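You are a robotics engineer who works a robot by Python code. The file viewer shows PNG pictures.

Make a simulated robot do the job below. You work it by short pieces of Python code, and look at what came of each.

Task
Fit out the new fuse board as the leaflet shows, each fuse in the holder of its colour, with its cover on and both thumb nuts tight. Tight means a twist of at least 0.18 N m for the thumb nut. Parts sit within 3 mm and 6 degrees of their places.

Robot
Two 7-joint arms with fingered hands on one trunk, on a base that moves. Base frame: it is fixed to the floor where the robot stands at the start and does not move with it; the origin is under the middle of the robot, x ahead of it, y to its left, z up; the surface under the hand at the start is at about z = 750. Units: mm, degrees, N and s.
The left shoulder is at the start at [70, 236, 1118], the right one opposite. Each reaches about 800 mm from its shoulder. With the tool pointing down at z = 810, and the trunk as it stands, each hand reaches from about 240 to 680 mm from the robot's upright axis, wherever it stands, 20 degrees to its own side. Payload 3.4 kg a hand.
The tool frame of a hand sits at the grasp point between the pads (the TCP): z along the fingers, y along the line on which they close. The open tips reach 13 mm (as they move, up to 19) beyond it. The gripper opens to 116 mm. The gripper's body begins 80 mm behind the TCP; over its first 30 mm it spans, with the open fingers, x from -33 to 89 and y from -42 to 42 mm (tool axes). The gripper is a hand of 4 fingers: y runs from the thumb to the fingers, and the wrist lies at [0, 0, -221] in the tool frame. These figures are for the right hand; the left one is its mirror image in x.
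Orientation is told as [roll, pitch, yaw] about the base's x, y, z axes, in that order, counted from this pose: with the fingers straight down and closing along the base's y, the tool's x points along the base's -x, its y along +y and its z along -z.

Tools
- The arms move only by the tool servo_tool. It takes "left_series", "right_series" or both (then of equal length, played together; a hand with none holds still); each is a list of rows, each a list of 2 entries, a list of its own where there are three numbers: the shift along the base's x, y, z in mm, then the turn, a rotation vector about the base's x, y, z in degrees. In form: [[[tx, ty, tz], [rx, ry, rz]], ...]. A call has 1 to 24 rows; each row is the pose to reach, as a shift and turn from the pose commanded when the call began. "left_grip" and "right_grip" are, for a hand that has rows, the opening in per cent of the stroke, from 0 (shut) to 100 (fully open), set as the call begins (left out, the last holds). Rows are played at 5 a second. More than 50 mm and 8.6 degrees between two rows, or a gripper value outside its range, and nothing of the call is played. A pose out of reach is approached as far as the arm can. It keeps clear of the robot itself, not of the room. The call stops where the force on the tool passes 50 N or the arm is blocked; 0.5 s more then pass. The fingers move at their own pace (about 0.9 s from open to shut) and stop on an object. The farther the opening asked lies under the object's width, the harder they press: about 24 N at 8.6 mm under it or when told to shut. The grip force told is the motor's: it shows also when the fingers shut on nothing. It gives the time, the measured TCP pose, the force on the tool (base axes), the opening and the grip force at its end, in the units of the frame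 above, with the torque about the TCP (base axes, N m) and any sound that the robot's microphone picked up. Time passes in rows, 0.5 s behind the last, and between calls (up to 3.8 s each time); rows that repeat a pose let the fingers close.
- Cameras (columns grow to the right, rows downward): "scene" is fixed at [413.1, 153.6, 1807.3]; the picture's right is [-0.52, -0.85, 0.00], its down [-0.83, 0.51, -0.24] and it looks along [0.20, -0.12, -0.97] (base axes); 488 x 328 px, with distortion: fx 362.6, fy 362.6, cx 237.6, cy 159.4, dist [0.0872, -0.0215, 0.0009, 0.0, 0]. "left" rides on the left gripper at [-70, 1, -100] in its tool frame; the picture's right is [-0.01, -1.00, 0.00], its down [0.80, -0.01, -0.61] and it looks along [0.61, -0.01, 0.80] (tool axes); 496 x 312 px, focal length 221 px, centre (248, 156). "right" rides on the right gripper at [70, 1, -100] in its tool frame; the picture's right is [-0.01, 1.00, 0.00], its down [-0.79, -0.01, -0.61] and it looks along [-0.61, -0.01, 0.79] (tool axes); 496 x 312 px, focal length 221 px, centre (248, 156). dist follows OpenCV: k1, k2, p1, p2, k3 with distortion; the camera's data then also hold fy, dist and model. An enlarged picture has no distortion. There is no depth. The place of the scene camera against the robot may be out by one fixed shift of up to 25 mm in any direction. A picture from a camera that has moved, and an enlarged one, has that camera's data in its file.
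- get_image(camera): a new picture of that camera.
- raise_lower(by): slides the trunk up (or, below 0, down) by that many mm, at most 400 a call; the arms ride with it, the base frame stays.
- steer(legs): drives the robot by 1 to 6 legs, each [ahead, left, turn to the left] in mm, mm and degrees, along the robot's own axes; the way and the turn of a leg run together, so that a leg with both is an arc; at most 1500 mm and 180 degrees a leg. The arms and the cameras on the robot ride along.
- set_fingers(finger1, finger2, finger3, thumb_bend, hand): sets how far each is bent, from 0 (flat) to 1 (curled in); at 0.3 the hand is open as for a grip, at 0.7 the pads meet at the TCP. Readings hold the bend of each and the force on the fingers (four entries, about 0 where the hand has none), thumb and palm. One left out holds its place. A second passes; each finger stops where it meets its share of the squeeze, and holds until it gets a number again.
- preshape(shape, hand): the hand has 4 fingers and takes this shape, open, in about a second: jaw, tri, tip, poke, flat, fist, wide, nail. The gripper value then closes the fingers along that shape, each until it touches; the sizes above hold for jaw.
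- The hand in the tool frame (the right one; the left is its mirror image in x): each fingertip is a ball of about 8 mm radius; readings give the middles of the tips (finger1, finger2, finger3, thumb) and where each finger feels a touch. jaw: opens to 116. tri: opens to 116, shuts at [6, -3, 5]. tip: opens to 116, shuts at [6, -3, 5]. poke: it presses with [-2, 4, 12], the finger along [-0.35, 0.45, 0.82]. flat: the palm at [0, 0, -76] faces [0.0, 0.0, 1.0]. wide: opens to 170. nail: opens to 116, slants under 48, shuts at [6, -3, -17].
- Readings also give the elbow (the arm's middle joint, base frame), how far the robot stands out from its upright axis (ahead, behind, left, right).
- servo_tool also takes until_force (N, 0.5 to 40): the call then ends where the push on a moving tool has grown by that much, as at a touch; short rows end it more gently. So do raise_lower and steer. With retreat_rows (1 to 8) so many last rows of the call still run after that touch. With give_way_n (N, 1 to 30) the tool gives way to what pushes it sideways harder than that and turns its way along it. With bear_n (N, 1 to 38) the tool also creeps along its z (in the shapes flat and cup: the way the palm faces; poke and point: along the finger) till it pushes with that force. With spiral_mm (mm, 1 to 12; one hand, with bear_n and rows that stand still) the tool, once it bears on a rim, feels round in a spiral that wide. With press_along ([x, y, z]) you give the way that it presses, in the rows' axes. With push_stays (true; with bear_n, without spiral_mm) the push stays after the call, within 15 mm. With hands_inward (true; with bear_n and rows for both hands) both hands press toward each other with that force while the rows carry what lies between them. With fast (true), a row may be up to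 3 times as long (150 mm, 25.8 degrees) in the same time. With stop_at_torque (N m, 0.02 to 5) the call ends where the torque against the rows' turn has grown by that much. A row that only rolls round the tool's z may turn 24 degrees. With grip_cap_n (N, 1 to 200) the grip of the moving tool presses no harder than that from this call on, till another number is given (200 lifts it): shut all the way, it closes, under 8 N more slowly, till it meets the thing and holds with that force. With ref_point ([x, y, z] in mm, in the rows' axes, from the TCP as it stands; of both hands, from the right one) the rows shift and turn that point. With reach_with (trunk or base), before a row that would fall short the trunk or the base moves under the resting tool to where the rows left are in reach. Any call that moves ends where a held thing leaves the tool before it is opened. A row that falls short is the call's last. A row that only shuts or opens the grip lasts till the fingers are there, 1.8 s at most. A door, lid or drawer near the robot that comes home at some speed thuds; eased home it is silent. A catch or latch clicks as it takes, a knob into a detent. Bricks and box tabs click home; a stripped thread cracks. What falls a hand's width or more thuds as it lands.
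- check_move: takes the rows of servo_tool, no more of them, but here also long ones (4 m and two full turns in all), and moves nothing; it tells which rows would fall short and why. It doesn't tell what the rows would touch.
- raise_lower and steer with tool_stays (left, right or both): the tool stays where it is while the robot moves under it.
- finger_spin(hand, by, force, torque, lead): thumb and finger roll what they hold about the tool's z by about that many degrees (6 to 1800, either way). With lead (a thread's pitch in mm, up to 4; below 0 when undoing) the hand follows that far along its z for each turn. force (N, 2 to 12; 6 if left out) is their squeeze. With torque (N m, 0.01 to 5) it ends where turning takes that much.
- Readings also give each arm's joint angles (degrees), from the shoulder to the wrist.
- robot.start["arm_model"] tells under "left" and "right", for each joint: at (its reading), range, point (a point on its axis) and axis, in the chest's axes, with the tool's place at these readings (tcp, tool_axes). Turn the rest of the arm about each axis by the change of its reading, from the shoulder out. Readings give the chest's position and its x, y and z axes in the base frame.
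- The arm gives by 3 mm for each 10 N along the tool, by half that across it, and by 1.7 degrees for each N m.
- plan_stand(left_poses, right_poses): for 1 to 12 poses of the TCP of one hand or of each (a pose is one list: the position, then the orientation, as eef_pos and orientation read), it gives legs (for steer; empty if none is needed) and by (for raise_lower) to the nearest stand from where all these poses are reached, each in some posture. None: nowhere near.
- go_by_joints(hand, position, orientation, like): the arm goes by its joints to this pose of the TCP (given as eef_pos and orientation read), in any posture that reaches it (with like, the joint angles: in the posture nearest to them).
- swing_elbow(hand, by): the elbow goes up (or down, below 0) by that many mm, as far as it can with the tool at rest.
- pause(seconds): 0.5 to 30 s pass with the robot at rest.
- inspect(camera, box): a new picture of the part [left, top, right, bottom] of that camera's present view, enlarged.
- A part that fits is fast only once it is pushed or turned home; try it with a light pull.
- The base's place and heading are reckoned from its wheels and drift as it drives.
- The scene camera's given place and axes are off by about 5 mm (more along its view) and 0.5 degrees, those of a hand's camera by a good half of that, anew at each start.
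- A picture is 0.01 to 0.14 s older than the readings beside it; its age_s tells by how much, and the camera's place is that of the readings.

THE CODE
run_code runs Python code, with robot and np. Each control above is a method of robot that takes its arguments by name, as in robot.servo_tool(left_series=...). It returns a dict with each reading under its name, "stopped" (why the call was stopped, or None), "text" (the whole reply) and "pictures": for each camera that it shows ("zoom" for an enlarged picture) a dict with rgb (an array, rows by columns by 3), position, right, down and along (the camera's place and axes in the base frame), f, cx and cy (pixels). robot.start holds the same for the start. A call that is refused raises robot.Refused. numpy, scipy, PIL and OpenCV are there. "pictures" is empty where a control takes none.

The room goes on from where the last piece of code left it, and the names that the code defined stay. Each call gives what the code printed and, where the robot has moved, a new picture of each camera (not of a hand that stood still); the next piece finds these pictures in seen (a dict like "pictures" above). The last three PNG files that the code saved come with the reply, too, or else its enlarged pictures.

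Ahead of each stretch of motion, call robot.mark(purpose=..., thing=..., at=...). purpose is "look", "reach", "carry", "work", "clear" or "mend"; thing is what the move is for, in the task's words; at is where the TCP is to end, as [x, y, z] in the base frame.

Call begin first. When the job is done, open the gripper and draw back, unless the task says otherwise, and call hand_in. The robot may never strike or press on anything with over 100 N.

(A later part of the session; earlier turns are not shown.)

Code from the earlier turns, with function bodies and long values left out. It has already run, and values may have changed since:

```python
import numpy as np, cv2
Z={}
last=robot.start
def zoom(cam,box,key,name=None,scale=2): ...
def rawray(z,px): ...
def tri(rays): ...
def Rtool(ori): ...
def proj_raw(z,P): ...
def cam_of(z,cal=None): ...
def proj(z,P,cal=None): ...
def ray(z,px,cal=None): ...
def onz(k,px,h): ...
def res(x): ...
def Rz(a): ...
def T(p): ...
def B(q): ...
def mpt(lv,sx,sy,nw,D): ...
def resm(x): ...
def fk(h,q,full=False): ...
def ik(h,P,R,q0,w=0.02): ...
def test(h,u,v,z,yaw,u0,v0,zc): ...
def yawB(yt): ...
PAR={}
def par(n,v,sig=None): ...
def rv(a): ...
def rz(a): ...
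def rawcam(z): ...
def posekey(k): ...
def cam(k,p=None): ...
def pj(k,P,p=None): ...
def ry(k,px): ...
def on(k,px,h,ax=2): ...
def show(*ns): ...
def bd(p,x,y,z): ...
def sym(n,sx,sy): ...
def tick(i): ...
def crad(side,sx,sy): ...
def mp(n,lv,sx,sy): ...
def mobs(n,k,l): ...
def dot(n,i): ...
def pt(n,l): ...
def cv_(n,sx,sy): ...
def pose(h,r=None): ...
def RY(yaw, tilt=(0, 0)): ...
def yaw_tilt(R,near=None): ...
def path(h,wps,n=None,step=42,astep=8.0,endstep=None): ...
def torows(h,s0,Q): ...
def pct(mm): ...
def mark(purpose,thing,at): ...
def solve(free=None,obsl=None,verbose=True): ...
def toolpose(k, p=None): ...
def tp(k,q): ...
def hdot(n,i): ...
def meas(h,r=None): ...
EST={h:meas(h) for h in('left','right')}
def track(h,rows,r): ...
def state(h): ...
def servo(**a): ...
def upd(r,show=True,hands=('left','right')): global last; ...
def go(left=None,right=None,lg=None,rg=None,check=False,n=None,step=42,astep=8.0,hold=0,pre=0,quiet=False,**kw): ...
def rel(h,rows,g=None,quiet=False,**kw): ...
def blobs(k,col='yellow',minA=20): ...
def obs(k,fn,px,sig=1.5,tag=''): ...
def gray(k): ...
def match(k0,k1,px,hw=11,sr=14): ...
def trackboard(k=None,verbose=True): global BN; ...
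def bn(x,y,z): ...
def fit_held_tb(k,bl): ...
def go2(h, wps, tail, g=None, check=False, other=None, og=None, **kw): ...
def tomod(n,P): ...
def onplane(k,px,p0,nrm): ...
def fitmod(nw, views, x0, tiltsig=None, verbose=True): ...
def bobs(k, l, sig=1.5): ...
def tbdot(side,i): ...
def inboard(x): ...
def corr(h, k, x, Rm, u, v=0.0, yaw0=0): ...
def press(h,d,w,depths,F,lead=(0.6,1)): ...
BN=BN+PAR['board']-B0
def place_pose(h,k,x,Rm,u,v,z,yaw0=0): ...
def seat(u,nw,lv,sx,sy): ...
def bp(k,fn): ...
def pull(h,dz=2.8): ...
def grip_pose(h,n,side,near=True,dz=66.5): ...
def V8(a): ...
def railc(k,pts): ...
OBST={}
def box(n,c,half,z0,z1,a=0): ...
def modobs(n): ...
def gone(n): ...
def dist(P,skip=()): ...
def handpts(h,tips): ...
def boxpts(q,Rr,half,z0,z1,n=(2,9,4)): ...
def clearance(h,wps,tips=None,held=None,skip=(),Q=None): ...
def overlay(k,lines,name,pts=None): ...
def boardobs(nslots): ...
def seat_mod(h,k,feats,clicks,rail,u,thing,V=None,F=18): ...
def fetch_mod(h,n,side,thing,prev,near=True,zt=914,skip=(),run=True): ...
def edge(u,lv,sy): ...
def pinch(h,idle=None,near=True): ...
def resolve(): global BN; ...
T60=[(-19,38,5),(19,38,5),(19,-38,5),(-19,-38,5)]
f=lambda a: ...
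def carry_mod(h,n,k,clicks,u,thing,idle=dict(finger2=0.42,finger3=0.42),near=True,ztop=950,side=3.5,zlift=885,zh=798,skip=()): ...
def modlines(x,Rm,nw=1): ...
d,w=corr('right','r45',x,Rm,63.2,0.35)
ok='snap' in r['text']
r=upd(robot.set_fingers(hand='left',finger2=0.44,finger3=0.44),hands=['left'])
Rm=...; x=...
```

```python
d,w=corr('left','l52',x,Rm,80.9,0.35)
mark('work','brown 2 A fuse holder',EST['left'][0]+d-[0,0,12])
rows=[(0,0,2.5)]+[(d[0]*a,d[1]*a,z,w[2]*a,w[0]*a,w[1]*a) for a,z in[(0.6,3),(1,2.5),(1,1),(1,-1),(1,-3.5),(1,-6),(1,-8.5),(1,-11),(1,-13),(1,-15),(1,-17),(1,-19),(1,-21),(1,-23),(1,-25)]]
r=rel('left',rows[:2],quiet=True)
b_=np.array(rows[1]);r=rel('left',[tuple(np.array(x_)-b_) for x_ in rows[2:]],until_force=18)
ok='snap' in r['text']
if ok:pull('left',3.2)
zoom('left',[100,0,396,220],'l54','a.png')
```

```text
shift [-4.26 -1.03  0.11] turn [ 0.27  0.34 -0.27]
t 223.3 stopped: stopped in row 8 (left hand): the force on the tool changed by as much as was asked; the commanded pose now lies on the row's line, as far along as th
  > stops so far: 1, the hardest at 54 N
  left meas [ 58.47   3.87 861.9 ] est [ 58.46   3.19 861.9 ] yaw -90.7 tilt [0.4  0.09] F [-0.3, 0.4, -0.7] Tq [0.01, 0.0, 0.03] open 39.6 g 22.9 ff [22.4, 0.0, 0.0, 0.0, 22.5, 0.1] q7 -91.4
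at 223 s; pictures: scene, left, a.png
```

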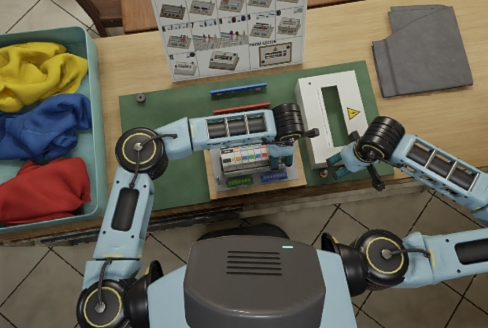

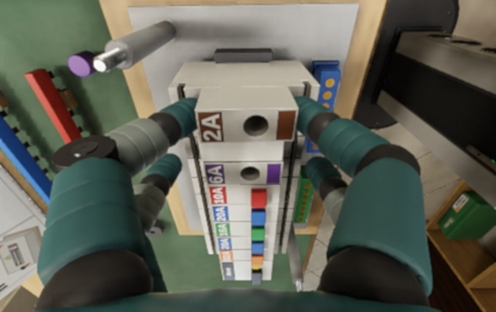

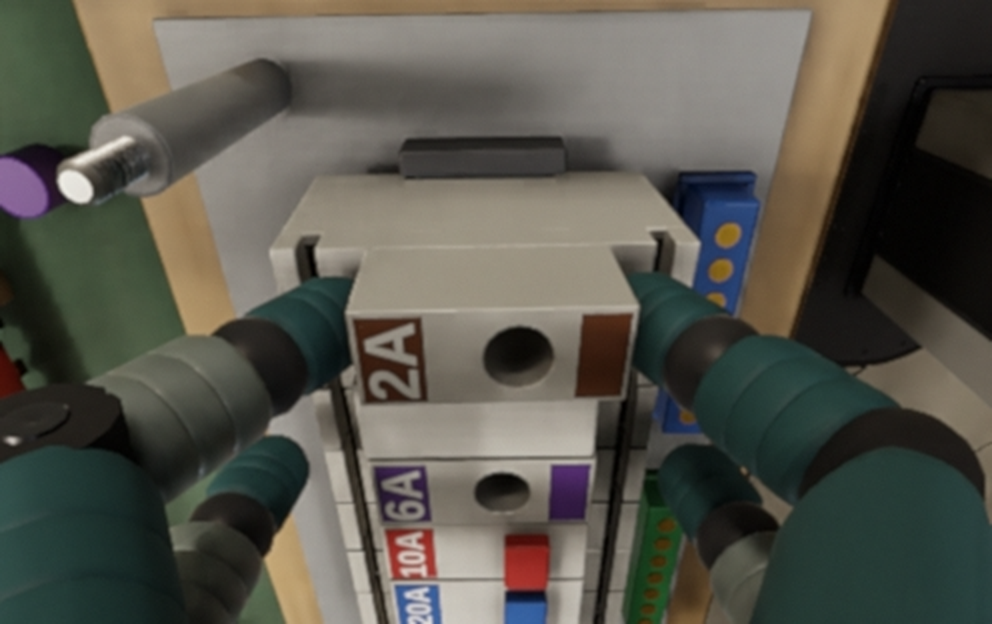

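```python
print(last['left_fingertips']);trackboard()
bobs('l54',[(sym('plate',1,1),(155,19)),(sym('plate',1,-1),(812,10)),(sym('post',1,1),(75,186)),(tbdot(1,3),(729,235)),(tbdot(1,2),(721,270)),(edge(54,'n',1),(367,461)),(edge(54,'n',-1),(594,457)),(edge(36,'n',1),(379,527)),(edge(36,'n',-1),(588,523))])
x,Rm=fitmod(1,{'l54':V8([(345,313),(639,308),(359,404),(624,401),(272,249),(700,241),(316,176),(641,172)])},np.r_[bn(81,0,798),0,0,0]);xb=inboard(x);print(xb)
for sx in(-1,1):
    for y_ in(-40,-18.2,18.2,40):print(sx,y_,inboard(np.r_[x[:3]+Rm@[sx*8.6,y_,0],0,0,0])[:3])
zoom('left',[200,40,290,80],'l55','a.png');zoom('scene',[265,150,305,180],'s_h2b','b.png')
```

```text
[[-19.2, 25.1, 3.0], [18.2, 44.9, 7.1], [19.7, -47.0, 4.0], [-18.7, -29.1, 4.5]]
board now [-3.58  3.12  0.26] n 3 res 0.3
rms/sig 1.3 worst [(1.8, 'l54', 'b', [729.0, 235.0]), (1.5, 'l54', 'b', [155.0, 19.0]), (1.5, 'l54', 'b', [594.0, 457.0]), (1.4, 'l54', 'b', [721.0, 270.0]), (1.4, 'l54', 'b', [588.0, 523.0])]
l54 [-0.1  -0.03 -0.78  0.07  0.01 -0.08] +- [0.27 0.29 0.23 0.1  0.1  0.09]
module [ 78.11   4.36 796.34  -0.56   2.88  -0.86] +- [0.27 0.24 0.43 0.25 0.23 0.26] maxres 2.1
[ 81.69   0.87 796.34  -0.82   2.88  -0.86]
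-1 -40 [ 72.54 -38.95 794.21]
-1 -18.2 [ 72.84 -17.18 795.3 ]
-1 18.2 [ 73.35  19.17 797.14]
-1 40 [ 73.65  40.94 798.23]
1 -40 [ 89.74 -39.2  794.45]
1 -18.2 [ 90.04 -17.43 795.55]
1 18.2 [ 90.55  18.92 797.38]
1 40 [ 90.85  40.69 798.48]
at 223 s; pictures: a.png, b.png
```

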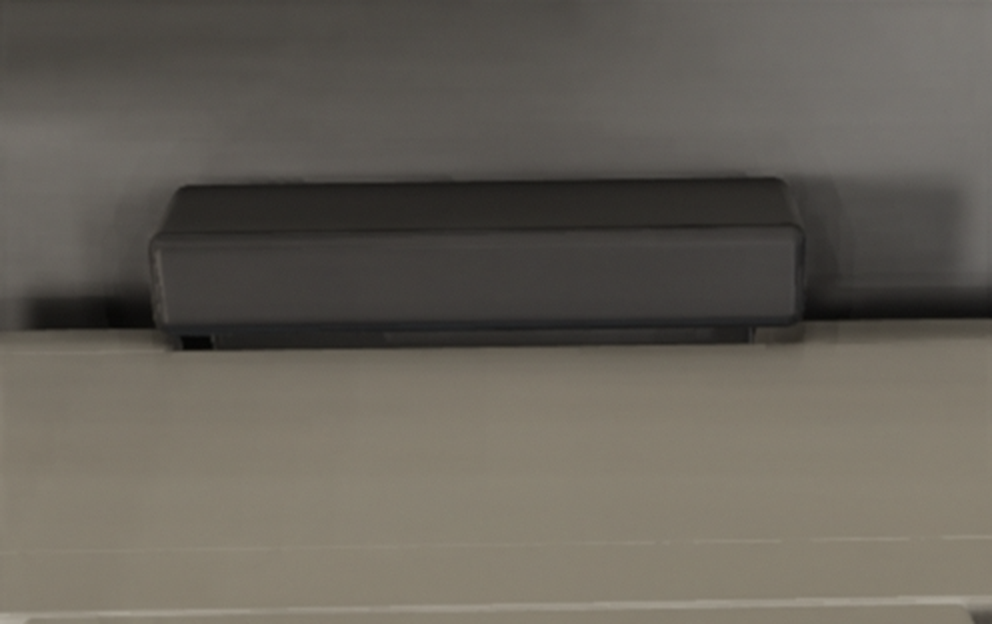

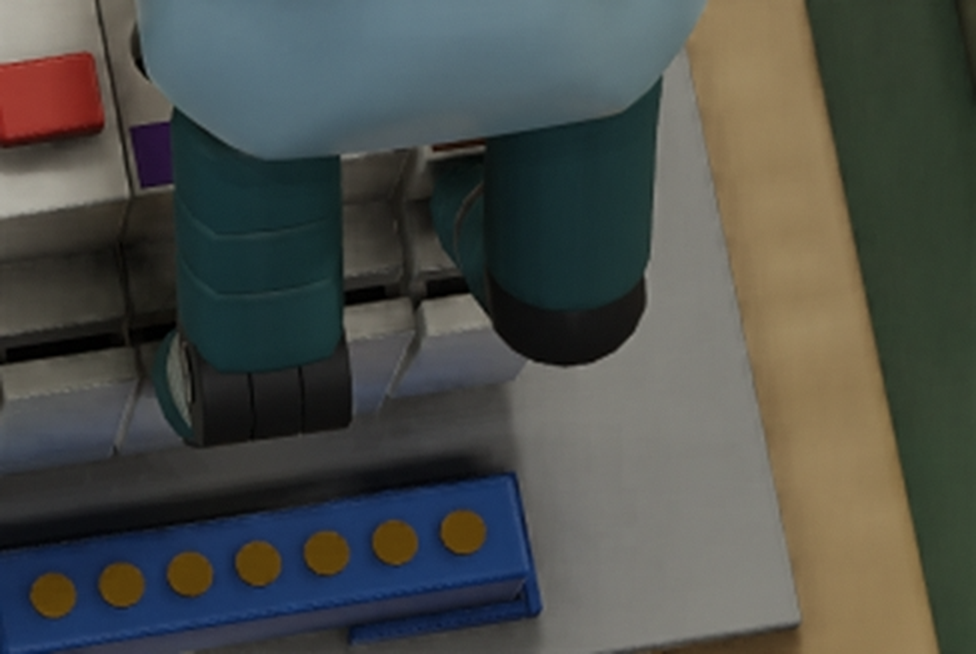

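```python
d,w=corr('left','l54',x,Rm,80.7,0.35)
mark('mend','brown 2 A fuse holder',EST['left'][0]+d-[0,0,7])
rows=[(d[0]*a,d[1]*a,z,w[2]*a,w[0]*a,w[1]*a) for a,z in[(0.3,1.5),(0.7,2.5),(1,2.5),(1,1.5),(1,0),(1,-2),(1,-4),(1,-6),(1,-8),(1,-10),(1,-12),(1,-14),(1,-16),(1,-18),(1,-20)]]
r=rel('left',rows,until_force=18)
ok='snap' in r['text']
if ok:pull('left',3.2)
zoom('left',[100,0,396,220],'l56','a.png')
```

```text
shift [-0.06  2.42  0.26] turn [-2.88  0.84  0.82]
t 227.0 stopped: stopped in row 15 (left hand): the force on the tool changed by as much as was asked; the commanded pose now lies on the row's line, as far along as t
  > heard: snap
  > stops so far: 1, the hardest at 54 N
  left meas [ 58.96   6.26 853.1 ] est [ 58.4    5.62 853.1 ] yaw -90.0 tilt [-2.7  0.9] F [1.1, -0.6, 3.7] Tq [-0.05, 0.02, -0.02] open 39.6 g 23.7 ff [23.8, 0.0, 0.0, 0.0, 23.7, 0.1] q7 -94.1
t 228.1 stopped: 
  > stops so far: 1, the hardest at 54 N
  left meas [ 58.72   3.55 854.  ] est [ 58.5    4.99 855.61] yaw -90.0 tilt [-2.6  1.4] F [-2.2, 0.6, -1.0] Tq [0.05, -0.02, -0.06] open 39.6 g 23.1 ff [21.6, 0.0, 0.1, 0.0, 23.9, 0.0] q7 -94.2
at 228 s; pictures: scene, left, a.png
```

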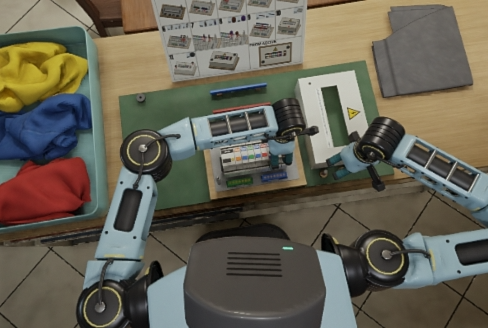

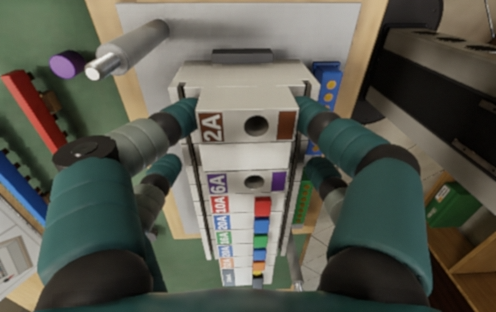

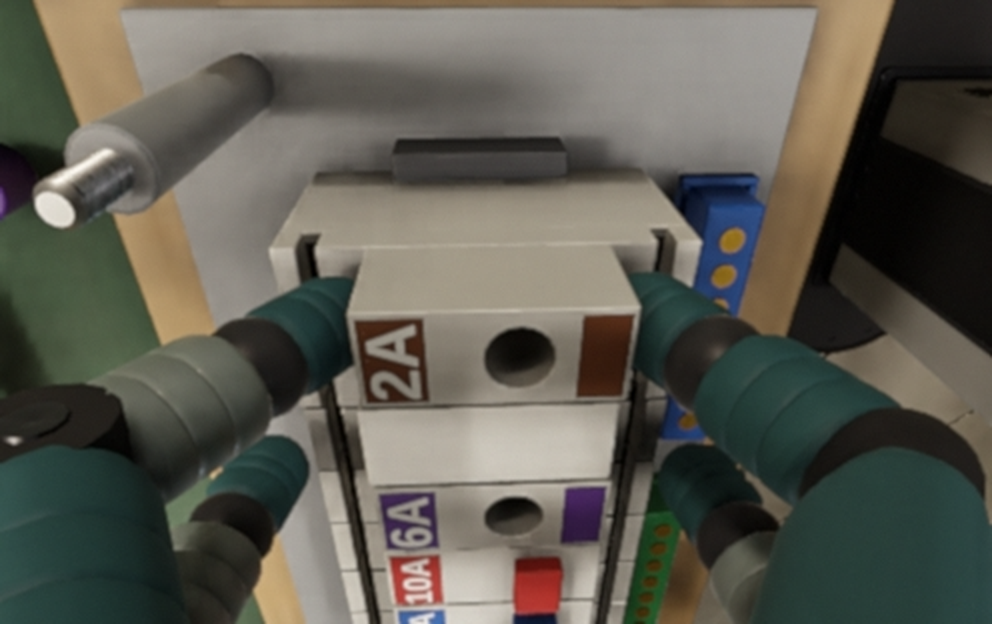

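```python
resolve();show('fuseP','fuseB','capP','capB','mat','plate');boardobs(10)
fp=PAR['fuseP']
go(right=[(fp[0],fp[1]-19,860,0),(fp[0],fp[1]-19,800,0)],check=True)
def T3(l): 
    p,e=tri([ry(k,px) for k,px in l]);return p,np.round(e,1)
print('red top far-left corner',T3([('s7',(673,589)),('r1_bars',(897,282)),('l2_far',(400,464))]))
print('red L body end', [onplane('l2_far',p,np.array([-100.5,0,0]),np.array([1.,0,0])) for p in[(374,409),(405,402),(400,464),(370,472),(396,384),(404,385)]])
print('red R', [onplane('r20',p,np.array([77.5,0,0]),np.array([1.,0,0])) for p in[(650,370),(679,372),(691,400),(660,398)]])
print('red top', [on('r1_bars',p,786) for p in[(216,261),(216,283),(899,257),(897,282)]],[on('r1_bars',p,786) for p in[(213,475),(213,492),(834,472),(833,490)]])
z=Z['r45'];overlay('r45',[],'a.png');overlay('l49',[],'b.png')
```

```text
rms/sig 0.97 worst [(4.1, 'r_6A', 'h6', [436.0, 210.0]), (3.9, 'l1_mods', 'g16', [151.0, 196.0]), (3.0, 'r_b2', 'board', [361.0, 153.0]), (3.0, 's7', 'b20b', [555.0, 267.0]), (2.8, 'l1_board', 'board', [520.0, 424.0])]
fuseP [193.35 -65.02 799.17] +- [0.49 0.61 1.4 ]
fuseB [248.17 -65.2  799.54] +- [0.51 0.66 1.39]
capP [ 78.65 133.58 776.85] +- [0.5  0.55 1.44]
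capB [371.1   41.11 776.85] +- [0.76 0.95 1.59]
mat [762.83] +- [1.28]
plate [121.71  75.58 784.96] +- [0.23 0.19 1.32]
5 rows; ['right hand would fall short: row 1, 2, 3 (row 1: joint 4 at its end (1 is at the shoulder); short by 6.0 mm and 2.0 degrees; another posture of the arm reaches the last pose; with reach_with the robot looks for a place from which the rows are in reach)']
red top far-left corner (array([-100.36,  172.67,  785.32]), array([0.2, 0.2, 0.2]))
red L body end [array([-100.5 ,  166.66,  771.78]), array([-100.5 ,  173.33,  772.08]), array([-100.5 ,  172.92,  785.46]), array([-100.5 ,  166.74,  785.53]), array([-100.5 ,  171.16,  767.31]), array([-100.5 ,  172.93,  768.06])]
red R [array([ 77.5 , 174.59, 776.94]), array([ 77.5 , 168.23, 776.22]), array([ 77.5 , 168.07, 790.02]), array([ 77.5 , 174.51, 790.75])]
red top [array([ 75.94, 166.42, 786.  ]), array([ 75.83, 172.55, 786.  ]), array([-98.75, 165.51, 786.  ]), array([-100.2 ,  172.46,  786.  ])] [array([ 75.6 , 231.26, 786.  ]), array([ 75.5 , 236.96, 786.  ]), array([-98.83, 230.39, 786.  ]), array([-100.09,  236.4 ,  786.  ])]
at 228 s; pictures: scene, a.png, b.png
```

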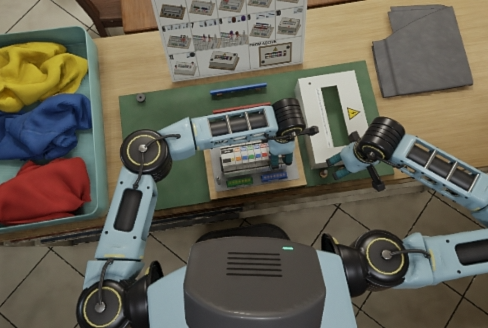

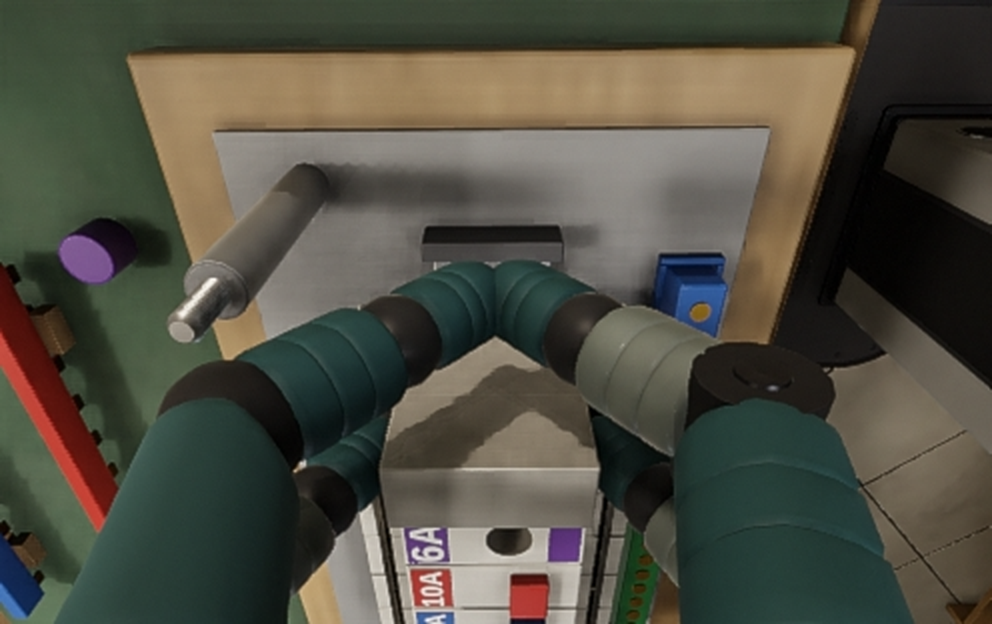

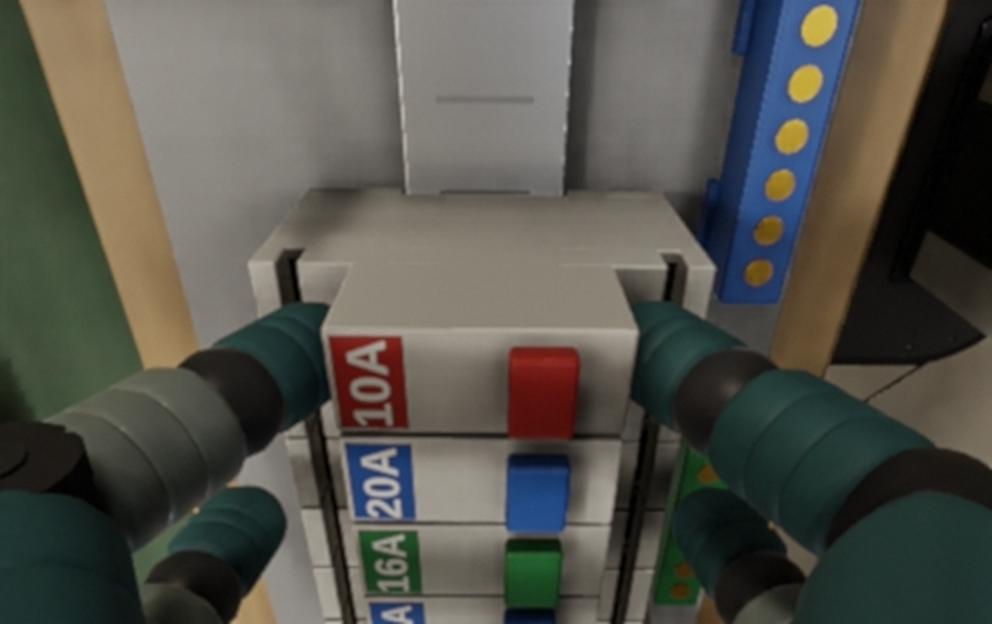

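```python
s0=state('left')
print(clearance('left',[(s0[0],s0[1],s0[2]+60,s0[3],s0[4],s0[5])],T60))
mark('clear','brown 2 A fuse holder',(s0[0],s0[1],s0[2]+60))
rel('left',[(0,0,-1.5)],g=58,quiet=True)
r=robot.raise_lower(by=60)
for h in('left','right'):
    pm,Rm_=meas(h,r);p=EST[h][0]+[0,0,60];EST[h]=(p+0.3*(pm-p),EST[h][1])
upd(r);print(r['chest position'])
LW=[(20,3,935,-60,0,0),(-150,3,930,90)]
RW=[(fp[0]+3,fp[1]-22,890,0),(fp[0],fp[1]-19,850,0),(fp[0],fp[1]-19,800.5,0)]
T26=[(-19,21,5),(19,21,5),(19,-21,5),(-19,-21,5)]
clearance('left',LW,T60);clearance('right',RW,T26);go(left=LW,right=RW,check=True)
```

```text
clear: [(np.float64(3.0), 'B_mods', [58.0, 5.0, 856.0, -90.0]), (np.float64(5.0), 'B_nose', [58.0, 5.0, 858.0, -90.0]), (np.float64(23.7), 'B_post1', [58.0, 5.0, 903.0, -90.0])]
3.0
t 230.4 stopped: 
  > stops so far: 1, the hardest at 54 N
  left meas [ 57.52   6.08 913.8 ] est [ 58.21   5.06 913.95] yaw -89.9 tilt [-2.7  1.3] F [-0.4, 0.3, -0.6] Tq [-0.01, -0.01, -0.02] open 56.6 g 0.0 ff [0.0, 0.0, 0.1, 0.1, 0.1, 0.0] q7 -94.2
  right meas [227.45 -73.12 953.3 ] est [226.4  -74.93 953.94] yaw 12.6 tilt [-0.62  0.48] F [1.2, 0.9, -0.4] Tq [0.01, -0.05, 0.04] open 59.9 g 0.0 ff [0.0, 0.1, 0.0, 0.0, 0.0, 0.1] q7 124.8
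[305.4, 218.3, 1188.6]
clear: [(np.float64(34.5), 'B_nose', [57.0, 5.0, 915.0, -89.0]), (np.float64(46.2), 'B_post-1', [-138.0, 3.0, 931.0, 78.0])]
clear: [(np.float64(4.9), 'cover', [193.0, -84.0, 800.0, 0.0])]
24 rows; ['right hand would fall short: row 3, 4, 5, 6, 7, 8, 9, 10, 11, 12, 13 (row 3: joint 4 at its end (1 is at the shoulder); short by 7.0 mm and 1.0 degrees; another posture of the arm reaches the last pose; with reach_with the robot looks for a place from which the rows are in reach)']
at 230 s; pictures: scene, right, left
```

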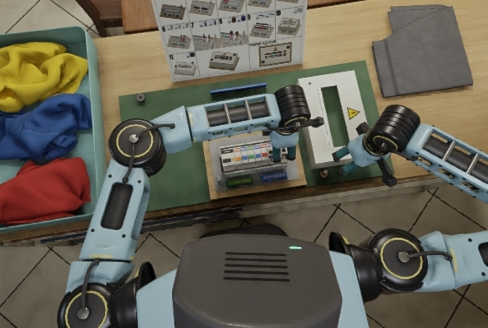

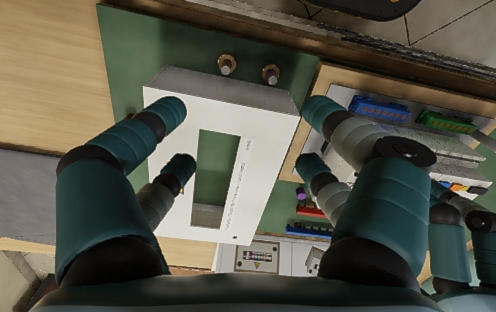

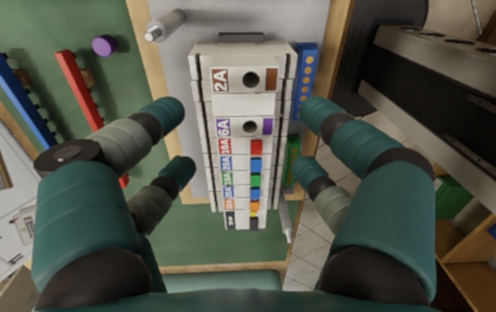

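```python
zoom('left',[165,20,335,150],'l57','b.png')
RW=[(224,-77,880,6),(205,-83,855,0),(fp[0],fp[1]-19,832,0),(fp[0],fp[1]-19,800.5,0)]
c=clearance('right',RW,T26);go(left=LW,right=RW,check=True)
```

```text
clear: [(np.float64(4.9), 'cover', [193.0, -84.0, 800.0, 0.0])]
24 rows; ['every row is in reach']
at 230 s; pictures: scene, b.png
```

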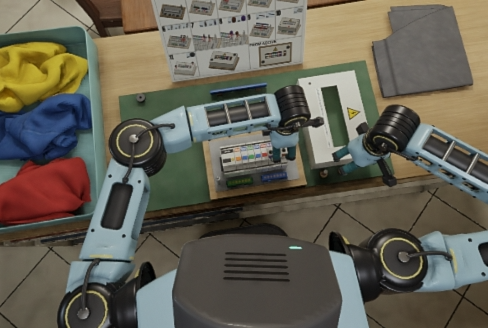

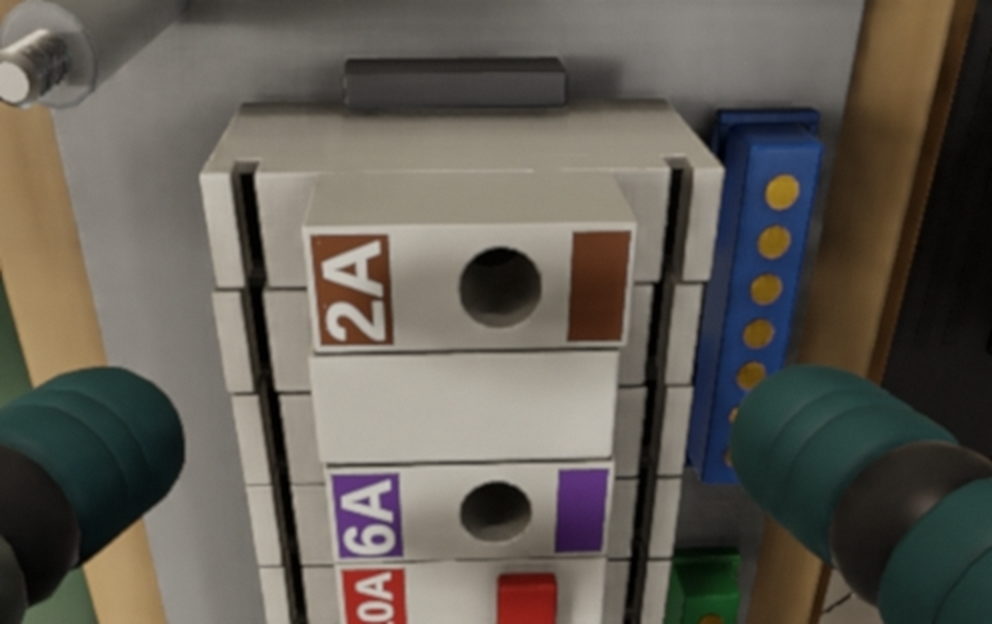

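```python
mark('reach','purple fuse',(fp[0],fp[1]-19,800.5))
r=go(left=LW,right=RW,rg=26)
print(r['right_fingertips'])
zoom('right',[180,120,316,215],'r50','a.png')
zoom('left',[170,140,326,270],'l58','b.png')
trackboard()
```

```text
t 235.8 stopped: 
  > stops so far: 1, the hardest at 54 N
  left meas [-149.65    2.3   928.7 ] est [-149.89    2.79  929.61] yaw 90.1 tilt [-0.1 -0.3] F [0.6, -0.3, 0.5] Tq [0.01, -0.01, 0.0] open 56.9 g 0.0 ff [0.0, 0.0, 0.0, 0.0, 0.0, 0.0] q7 83.8
  right meas [193.55 -83.13 801.  ] est [193.41 -83.75 800.65] yaw 0.1 tilt [0.1 0.2] F [-0.4, 0.2, -0.9] Tq [-0.01, 0.0, -0.01] open 25.2 g 0.0 ff [0.1, 0.0, 0.1, 0.0, 0.0, 0.0] q7 151.1
[[19.2, 20.4, 5.5], [-19.2, 20.4, 5.0], [-18.3, -20.1, 4.1], [18.9, -21.4, 5.6]]
board now [-3.59  3.08  0.32] n 5 res 0.4
at 236 s; pictures: scene, right, left, a.png, b.png
```

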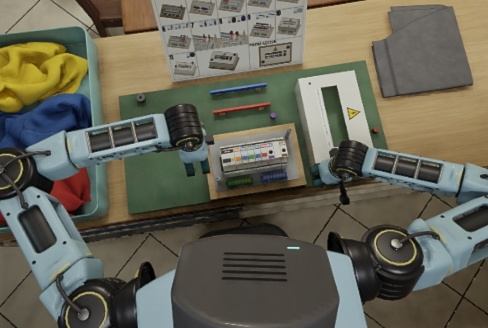

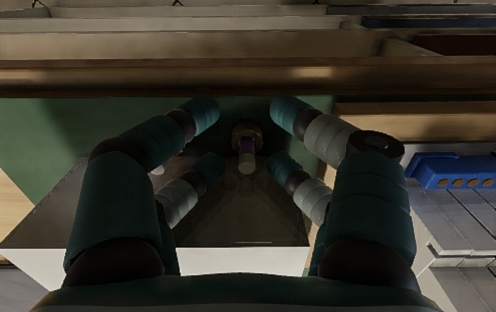

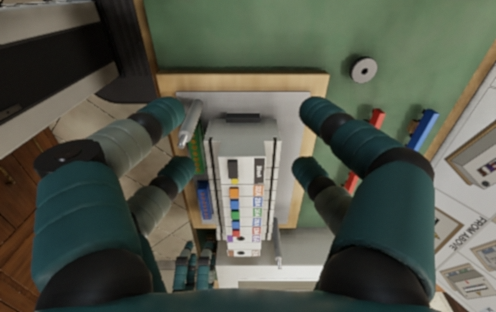

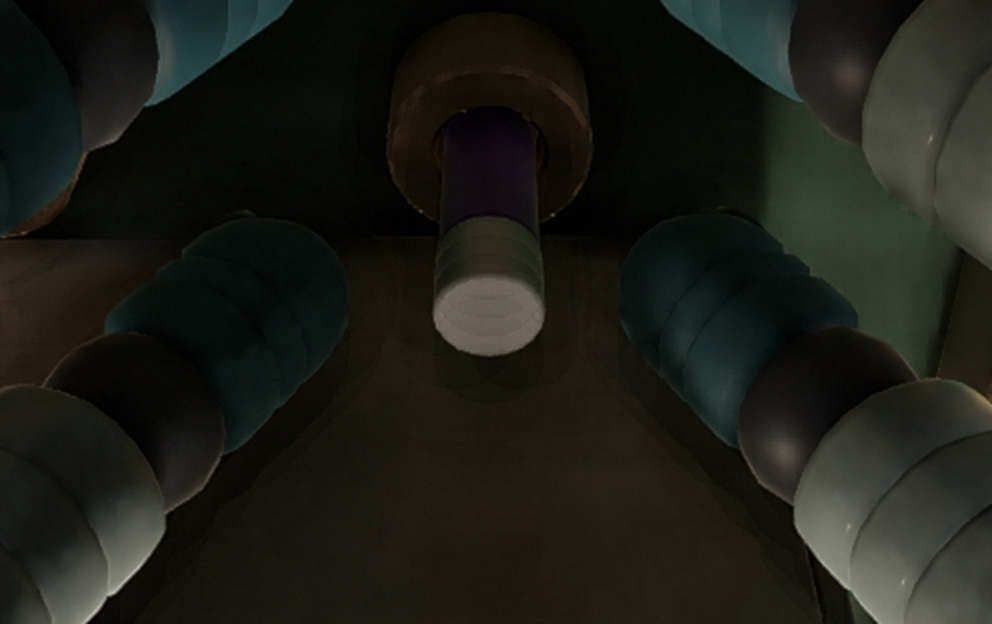

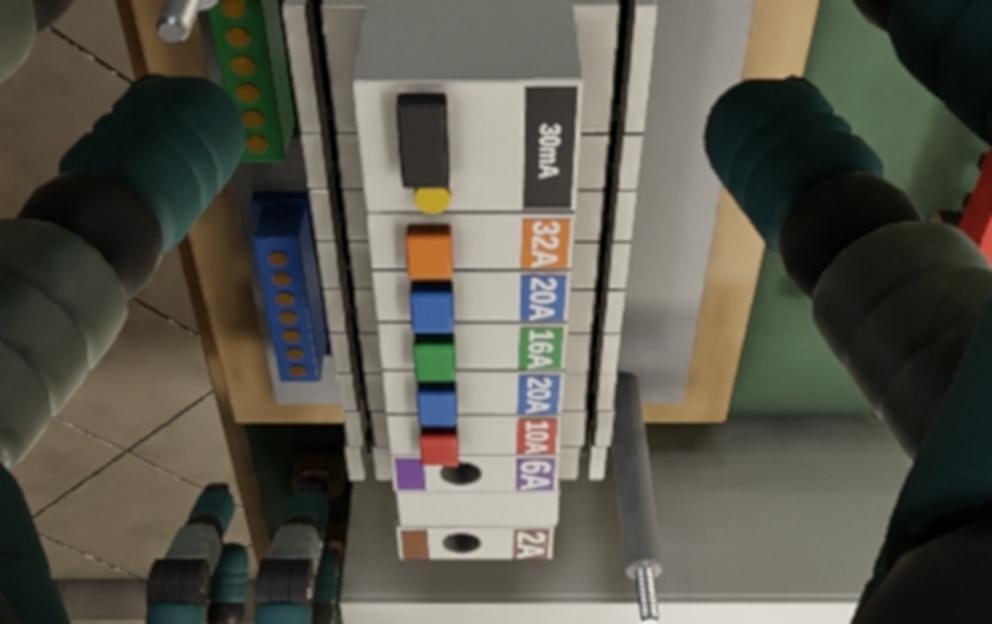

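```python
def diam(k,P,wpx):
    o,R=cam(k);return wpx/2/Z[k]['f']*((P-o)@R)[2]
print(diam('r47',PAR['fuseB'],54),diam('r47',PAR['fuseP'],52),diam('r_fuses',PAR['fuseB'],83),diam('r_fuses',PAR['fuseP'],79),diam('r50',PAR['fuseP'],112))
def intool(k,P):
    o,R=toolpose(k);return R.T@(P-o)
def bysize(k,px,wpx,D):
    o,R=cam(k);z=Z[k];w=D*z['f']*2/wpx
    return o+R@np.array([(px[0]/2-z['cx'])/z['f']*w,(px[1]/2-z['cy'])/z['f']*w,w])
print(intool('r50',on('r50',(489,315),799.2)),[intool('r50',bysize('r50',(489,315),112,D)) for D in(10,10.2)],toolpose('r50')[0],intool('r50',PAR['fuseP']))
print('ring',intool('r50',on('r50',(490,150),773)),diam('r50',on('r50',(490,150),773),205))
```

```text
10.328596932455936 10.337236938221082 10.237885050964447 10.129539825041526 10.387425617204872
[-18.05   0.82   0.75] [array([-14.45,   0.88,  -3.44]), array([-16.14,   0.85,  -1.46])] [192.99 -82.23 799.92] [-17.22  -0.37   0.77]
ring [-17.32   0.82  26.95] 21.944103523289616
at 236 s; pictures: none, as the robot has not moved
```

```python
rel('right',[(-0.8,-1.2,-0.3)],quiet=True)
r=pinch('right',None,near=False)
zoom('right',[180,120,316,215],'r51','a.png')
```

```text
pinch 1 [0.1, 21.1, 20.8, 0.0, 0.1, 0.0] [[19.0, 6.2, 4.4], [-19.1, 9.3, 4.3], [-19.3, -10.9, 4.0], [19.1, -3.2, 3.3]] [0.7, 0.4, 0.1]
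at 239 s; pictures: scene, right, a.png
```

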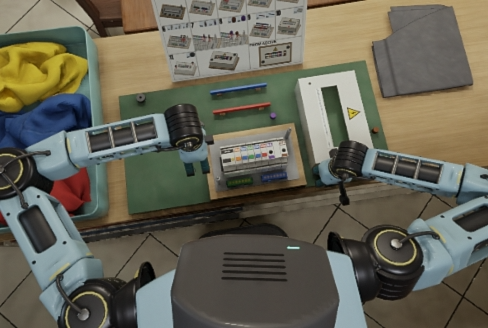

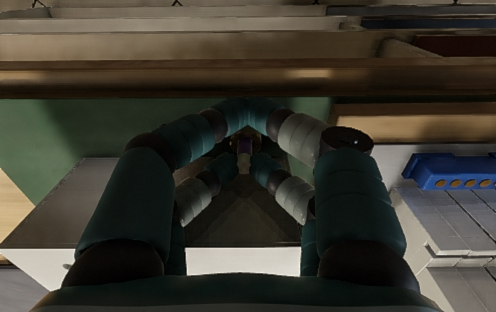

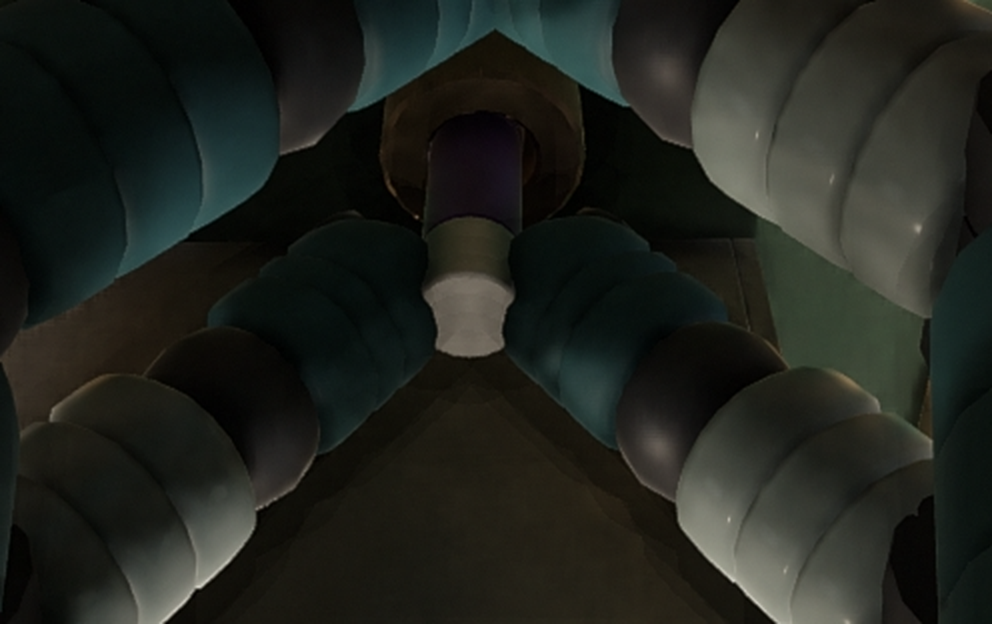

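```python
ZN=PAR['plate'][2]+4.0+PAR['md'][4]
hP=on('s_bl',(428,204),ZN);print(ZN,hP,inboard(np.r_[hP,0,0,0]))
bobs('l57',[(sym('post',1,1),(12,82)),(tbdot(1,3),(782,191)),(tbdot(1,2),(774,242)),(tbdot(1,1),(766,289)),(tbdot(1,0),(759,334)),(edge(36,'n',1),(334,565)),(edge(36,'n',-1),(606,557))])
HB=inboard(np.r_[on('l57',(501,287),ZN),0,0,0])[:2];HP=inboard(np.r_[on('l57',(496,511),ZN),0,0,0])[:2];print(HP,HB)
qf=np.array([-18.8,-0.2,37.])
tg=np.r_[bn(45,-3.7,ZN+4)-RY(90)@qf,90];s0=state('right')
W=[(s0[0],s0[1],832,s0[3]),(165,-83,862,10),(112,-60,908,48),(tg[0],tg[1],tg[2]+16,90),tg]
Tc=[(-19,10,5),(19,5,5),(19,-5,5),(-19,-10,5)]
c=clearance('right',W,Tc,np.array([[-18.8,0,z_,5.2] for z_ in(5,15,25,32)]),skip=('B_nose',));go(right=W,check=True)
box('B_nose2',bn(0,0,0),(90,22.5),785,863,BN[2]);box('B_lev',bn(-27,-13,0),(63,5.5),785,868.5,BN[2]);OBST.pop('B_nose')
c=clearance('right',W,Tc,np.array([[-18.8,0,z_,5.2] for z_ in(5,15,25,32)]))
```

```text
862.8100759365612 [ 41.43  -0.96 862.81] [ 44.99  -4.29 862.81  -0.32   0.     0.  ]
rms/sig 0.89 worst [(1.4, 'l57', 'b', [606.0, 557.0]), (1.0, 'l57', 'b', [759.0, 334.0]), (1.0, 'l57', 'b', [334.0, 565.0]), (0.9, 'l57', 'b', [782.0, 191.0]), (0.6, 'l57', 'b', [774.0, 242.0])]
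l57 [-0.66  0.1  -1.77  0.14  0.02 -0.03] +- [0.33 0.37 0.34 0.11 0.11 0.09]
[45.52 -3.85] [81.09 -4.19]
clear: [(np.float64(6.0), 'cover', [193.0, -84.0, 804.0, 0.0]), (np.float64(29.6), 'B_mods', [60.0, -1.0, 904.0, 90.0])]
14 rows; ['every row is in reach']
clear: [(np.float64(3.6), 'B_nose2', [60.0, -1.0, 904.0, 90.0]), (np.float64(6.0), 'cover', [193.0, -84.0, 804.0, 0.0]), (np.float64(9.2), 'B_lev', [60.0, -1.0, 911.0, 90.0]), (np.float64(40.7), 'B_mods', [127.0, -70.0, 899.0, 36.0])]
at 239 s; pictures: scene
```

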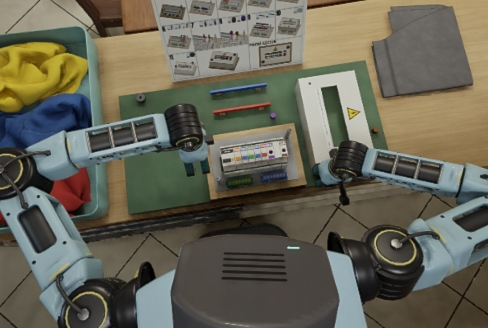

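```python
mark('carry','purple fuse',tg-[0,0,27,0])
rel('right',[(0,0,4),(0,0,11)],quiet=True)
r=go2('right',W[:3]+[tg],[16,9,4,1,0,0])
zoom('right',[208,115,288,200],'r52','a.png')
zoom('left',[215,205,275,265],'l59','b.png')
zoom('scene',[245,132,295,172],'s_f1','c.png')
```

```text
t 243.4 stopped: 
  > stops so far: 1, the hardest at 54 N
  right meas [ 59.71  -1.04 904.3 ] est [ 60.08  -0.71 903.96] yaw 90.0 tilt [0.2 0.1] F [0.4, 0.1, -0.5] Tq [0.03, 0.02, -0.01] open 0.6 g 24.2 ff [0.0, 20.8, 20.6, 0.0, 0.0, 0.0] q7 76.4
at 243 s; pictures: scene, right, a.png, b.png, c.png
```

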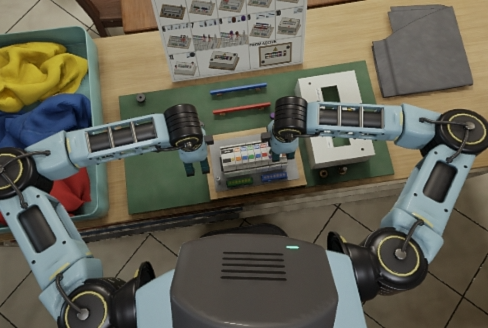

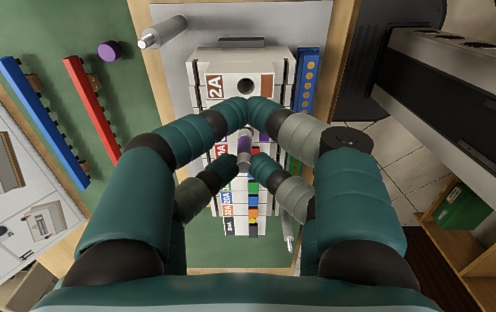

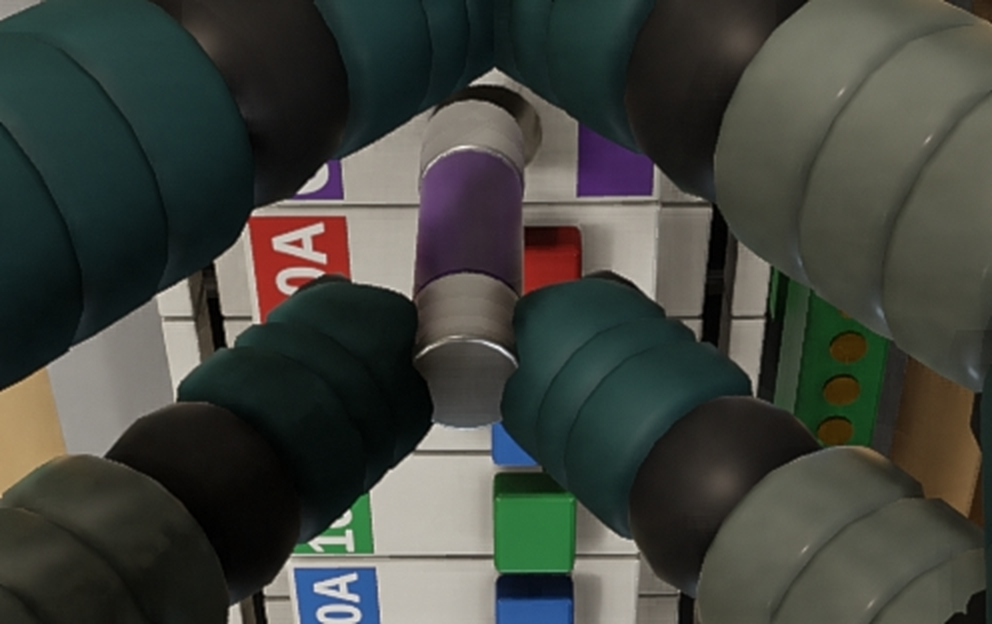

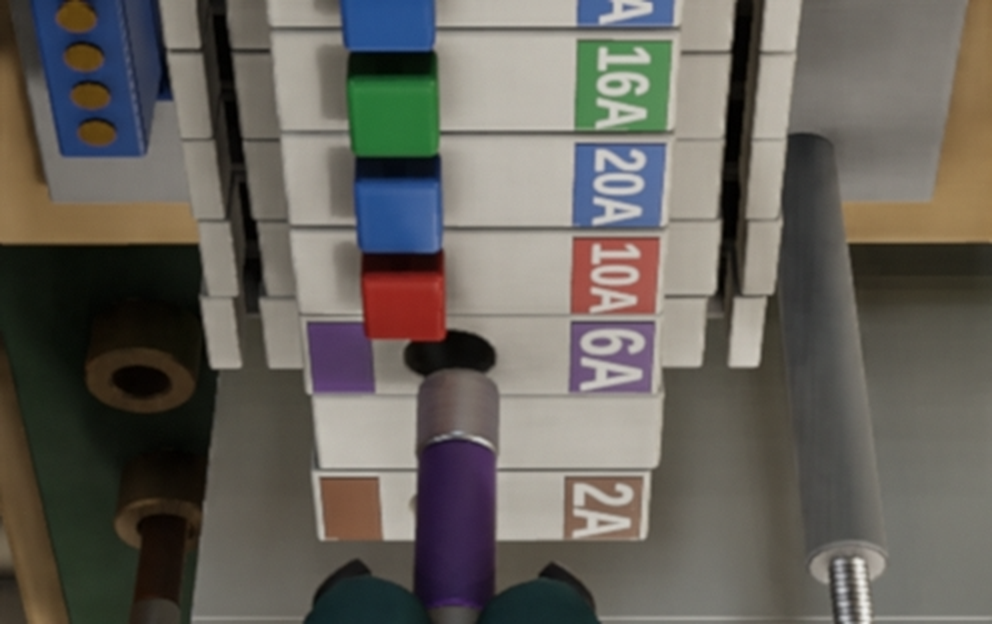

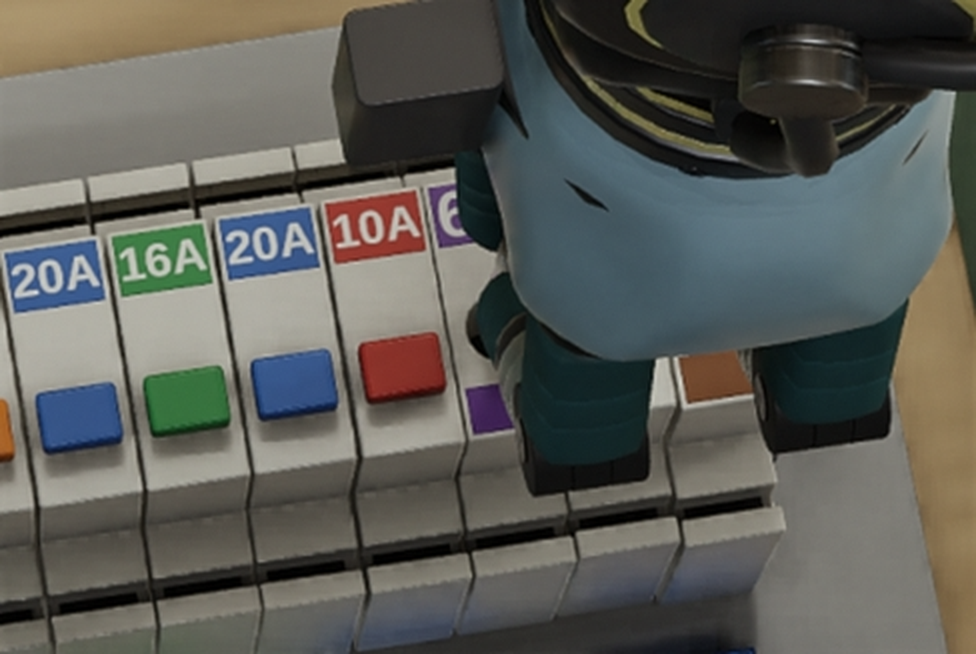

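```python
def reltri(H,views):
    rays=[]
    for k,ph,pf in views:
        o,dh=ry(k,ph);t=(H-o)@dh;o2=H-dh*t;rays.append((o2,ry(k,pf)[1]))
    p,e=tri(rays);return p-H,np.round(e,2)
H=bn(HP[0],HP[1],ZN)
db,e=reltri(H,[('r52',(489,131),(472,141.5)),('l59',(450,355),(458,391))]);print('bottom',db,e)
o,dh=ry('r52',(489,131));o2=H-dh*((H-o)@dh);d_=ry('r52',(466,382))[1];top=o2+d_*(ZN+db[2]+38-o2[2])/d_[2];print('top',top-H)
ax=(top-H-db)/38;print('tilt about u,v',np.degrees([-ax[1],ax[0]]))
```

```text
bottom [1.32 1.37 4.12] [0.29 0.29]
top [ 2.31  1.54 42.12]
tilt about u,v [-0.26  1.49]
at 243 s; pictures: none, as the robot has not moved
```

```python
mark('work','purple fuse',EST['right'][0]+[-1.3,-1.35,-27])
r=press('right',np.array([-1.3,-1.35,0]),np.zeros(3),[0.3,1,2.5,4.5,7,11,15,19,23,26,28,29.5],6)
zoom('right',[208,115,288,200],'r53','a.png')
zoom('left',[215,205,275,265],'l60','b.png')
```

```text
t 246.2 stopped: 
  > stops so far: 1, the hardest at 54 N
  right meas [ 59.47  -0.49 877.2 ] est [ 58.98  -1.59 875.28] yaw 90.0 tilt [0.2 0.1] F [0.4, 0.1, 3.7] Tq [0.03, 0.01, 0.04] open 0.7 g 23.9 ff [0.0, 24.6, 21.6, 0.1, 0.0, 0.1] q7 76.1
at 246 s; pictures: scene, right, a.png, b.png
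```

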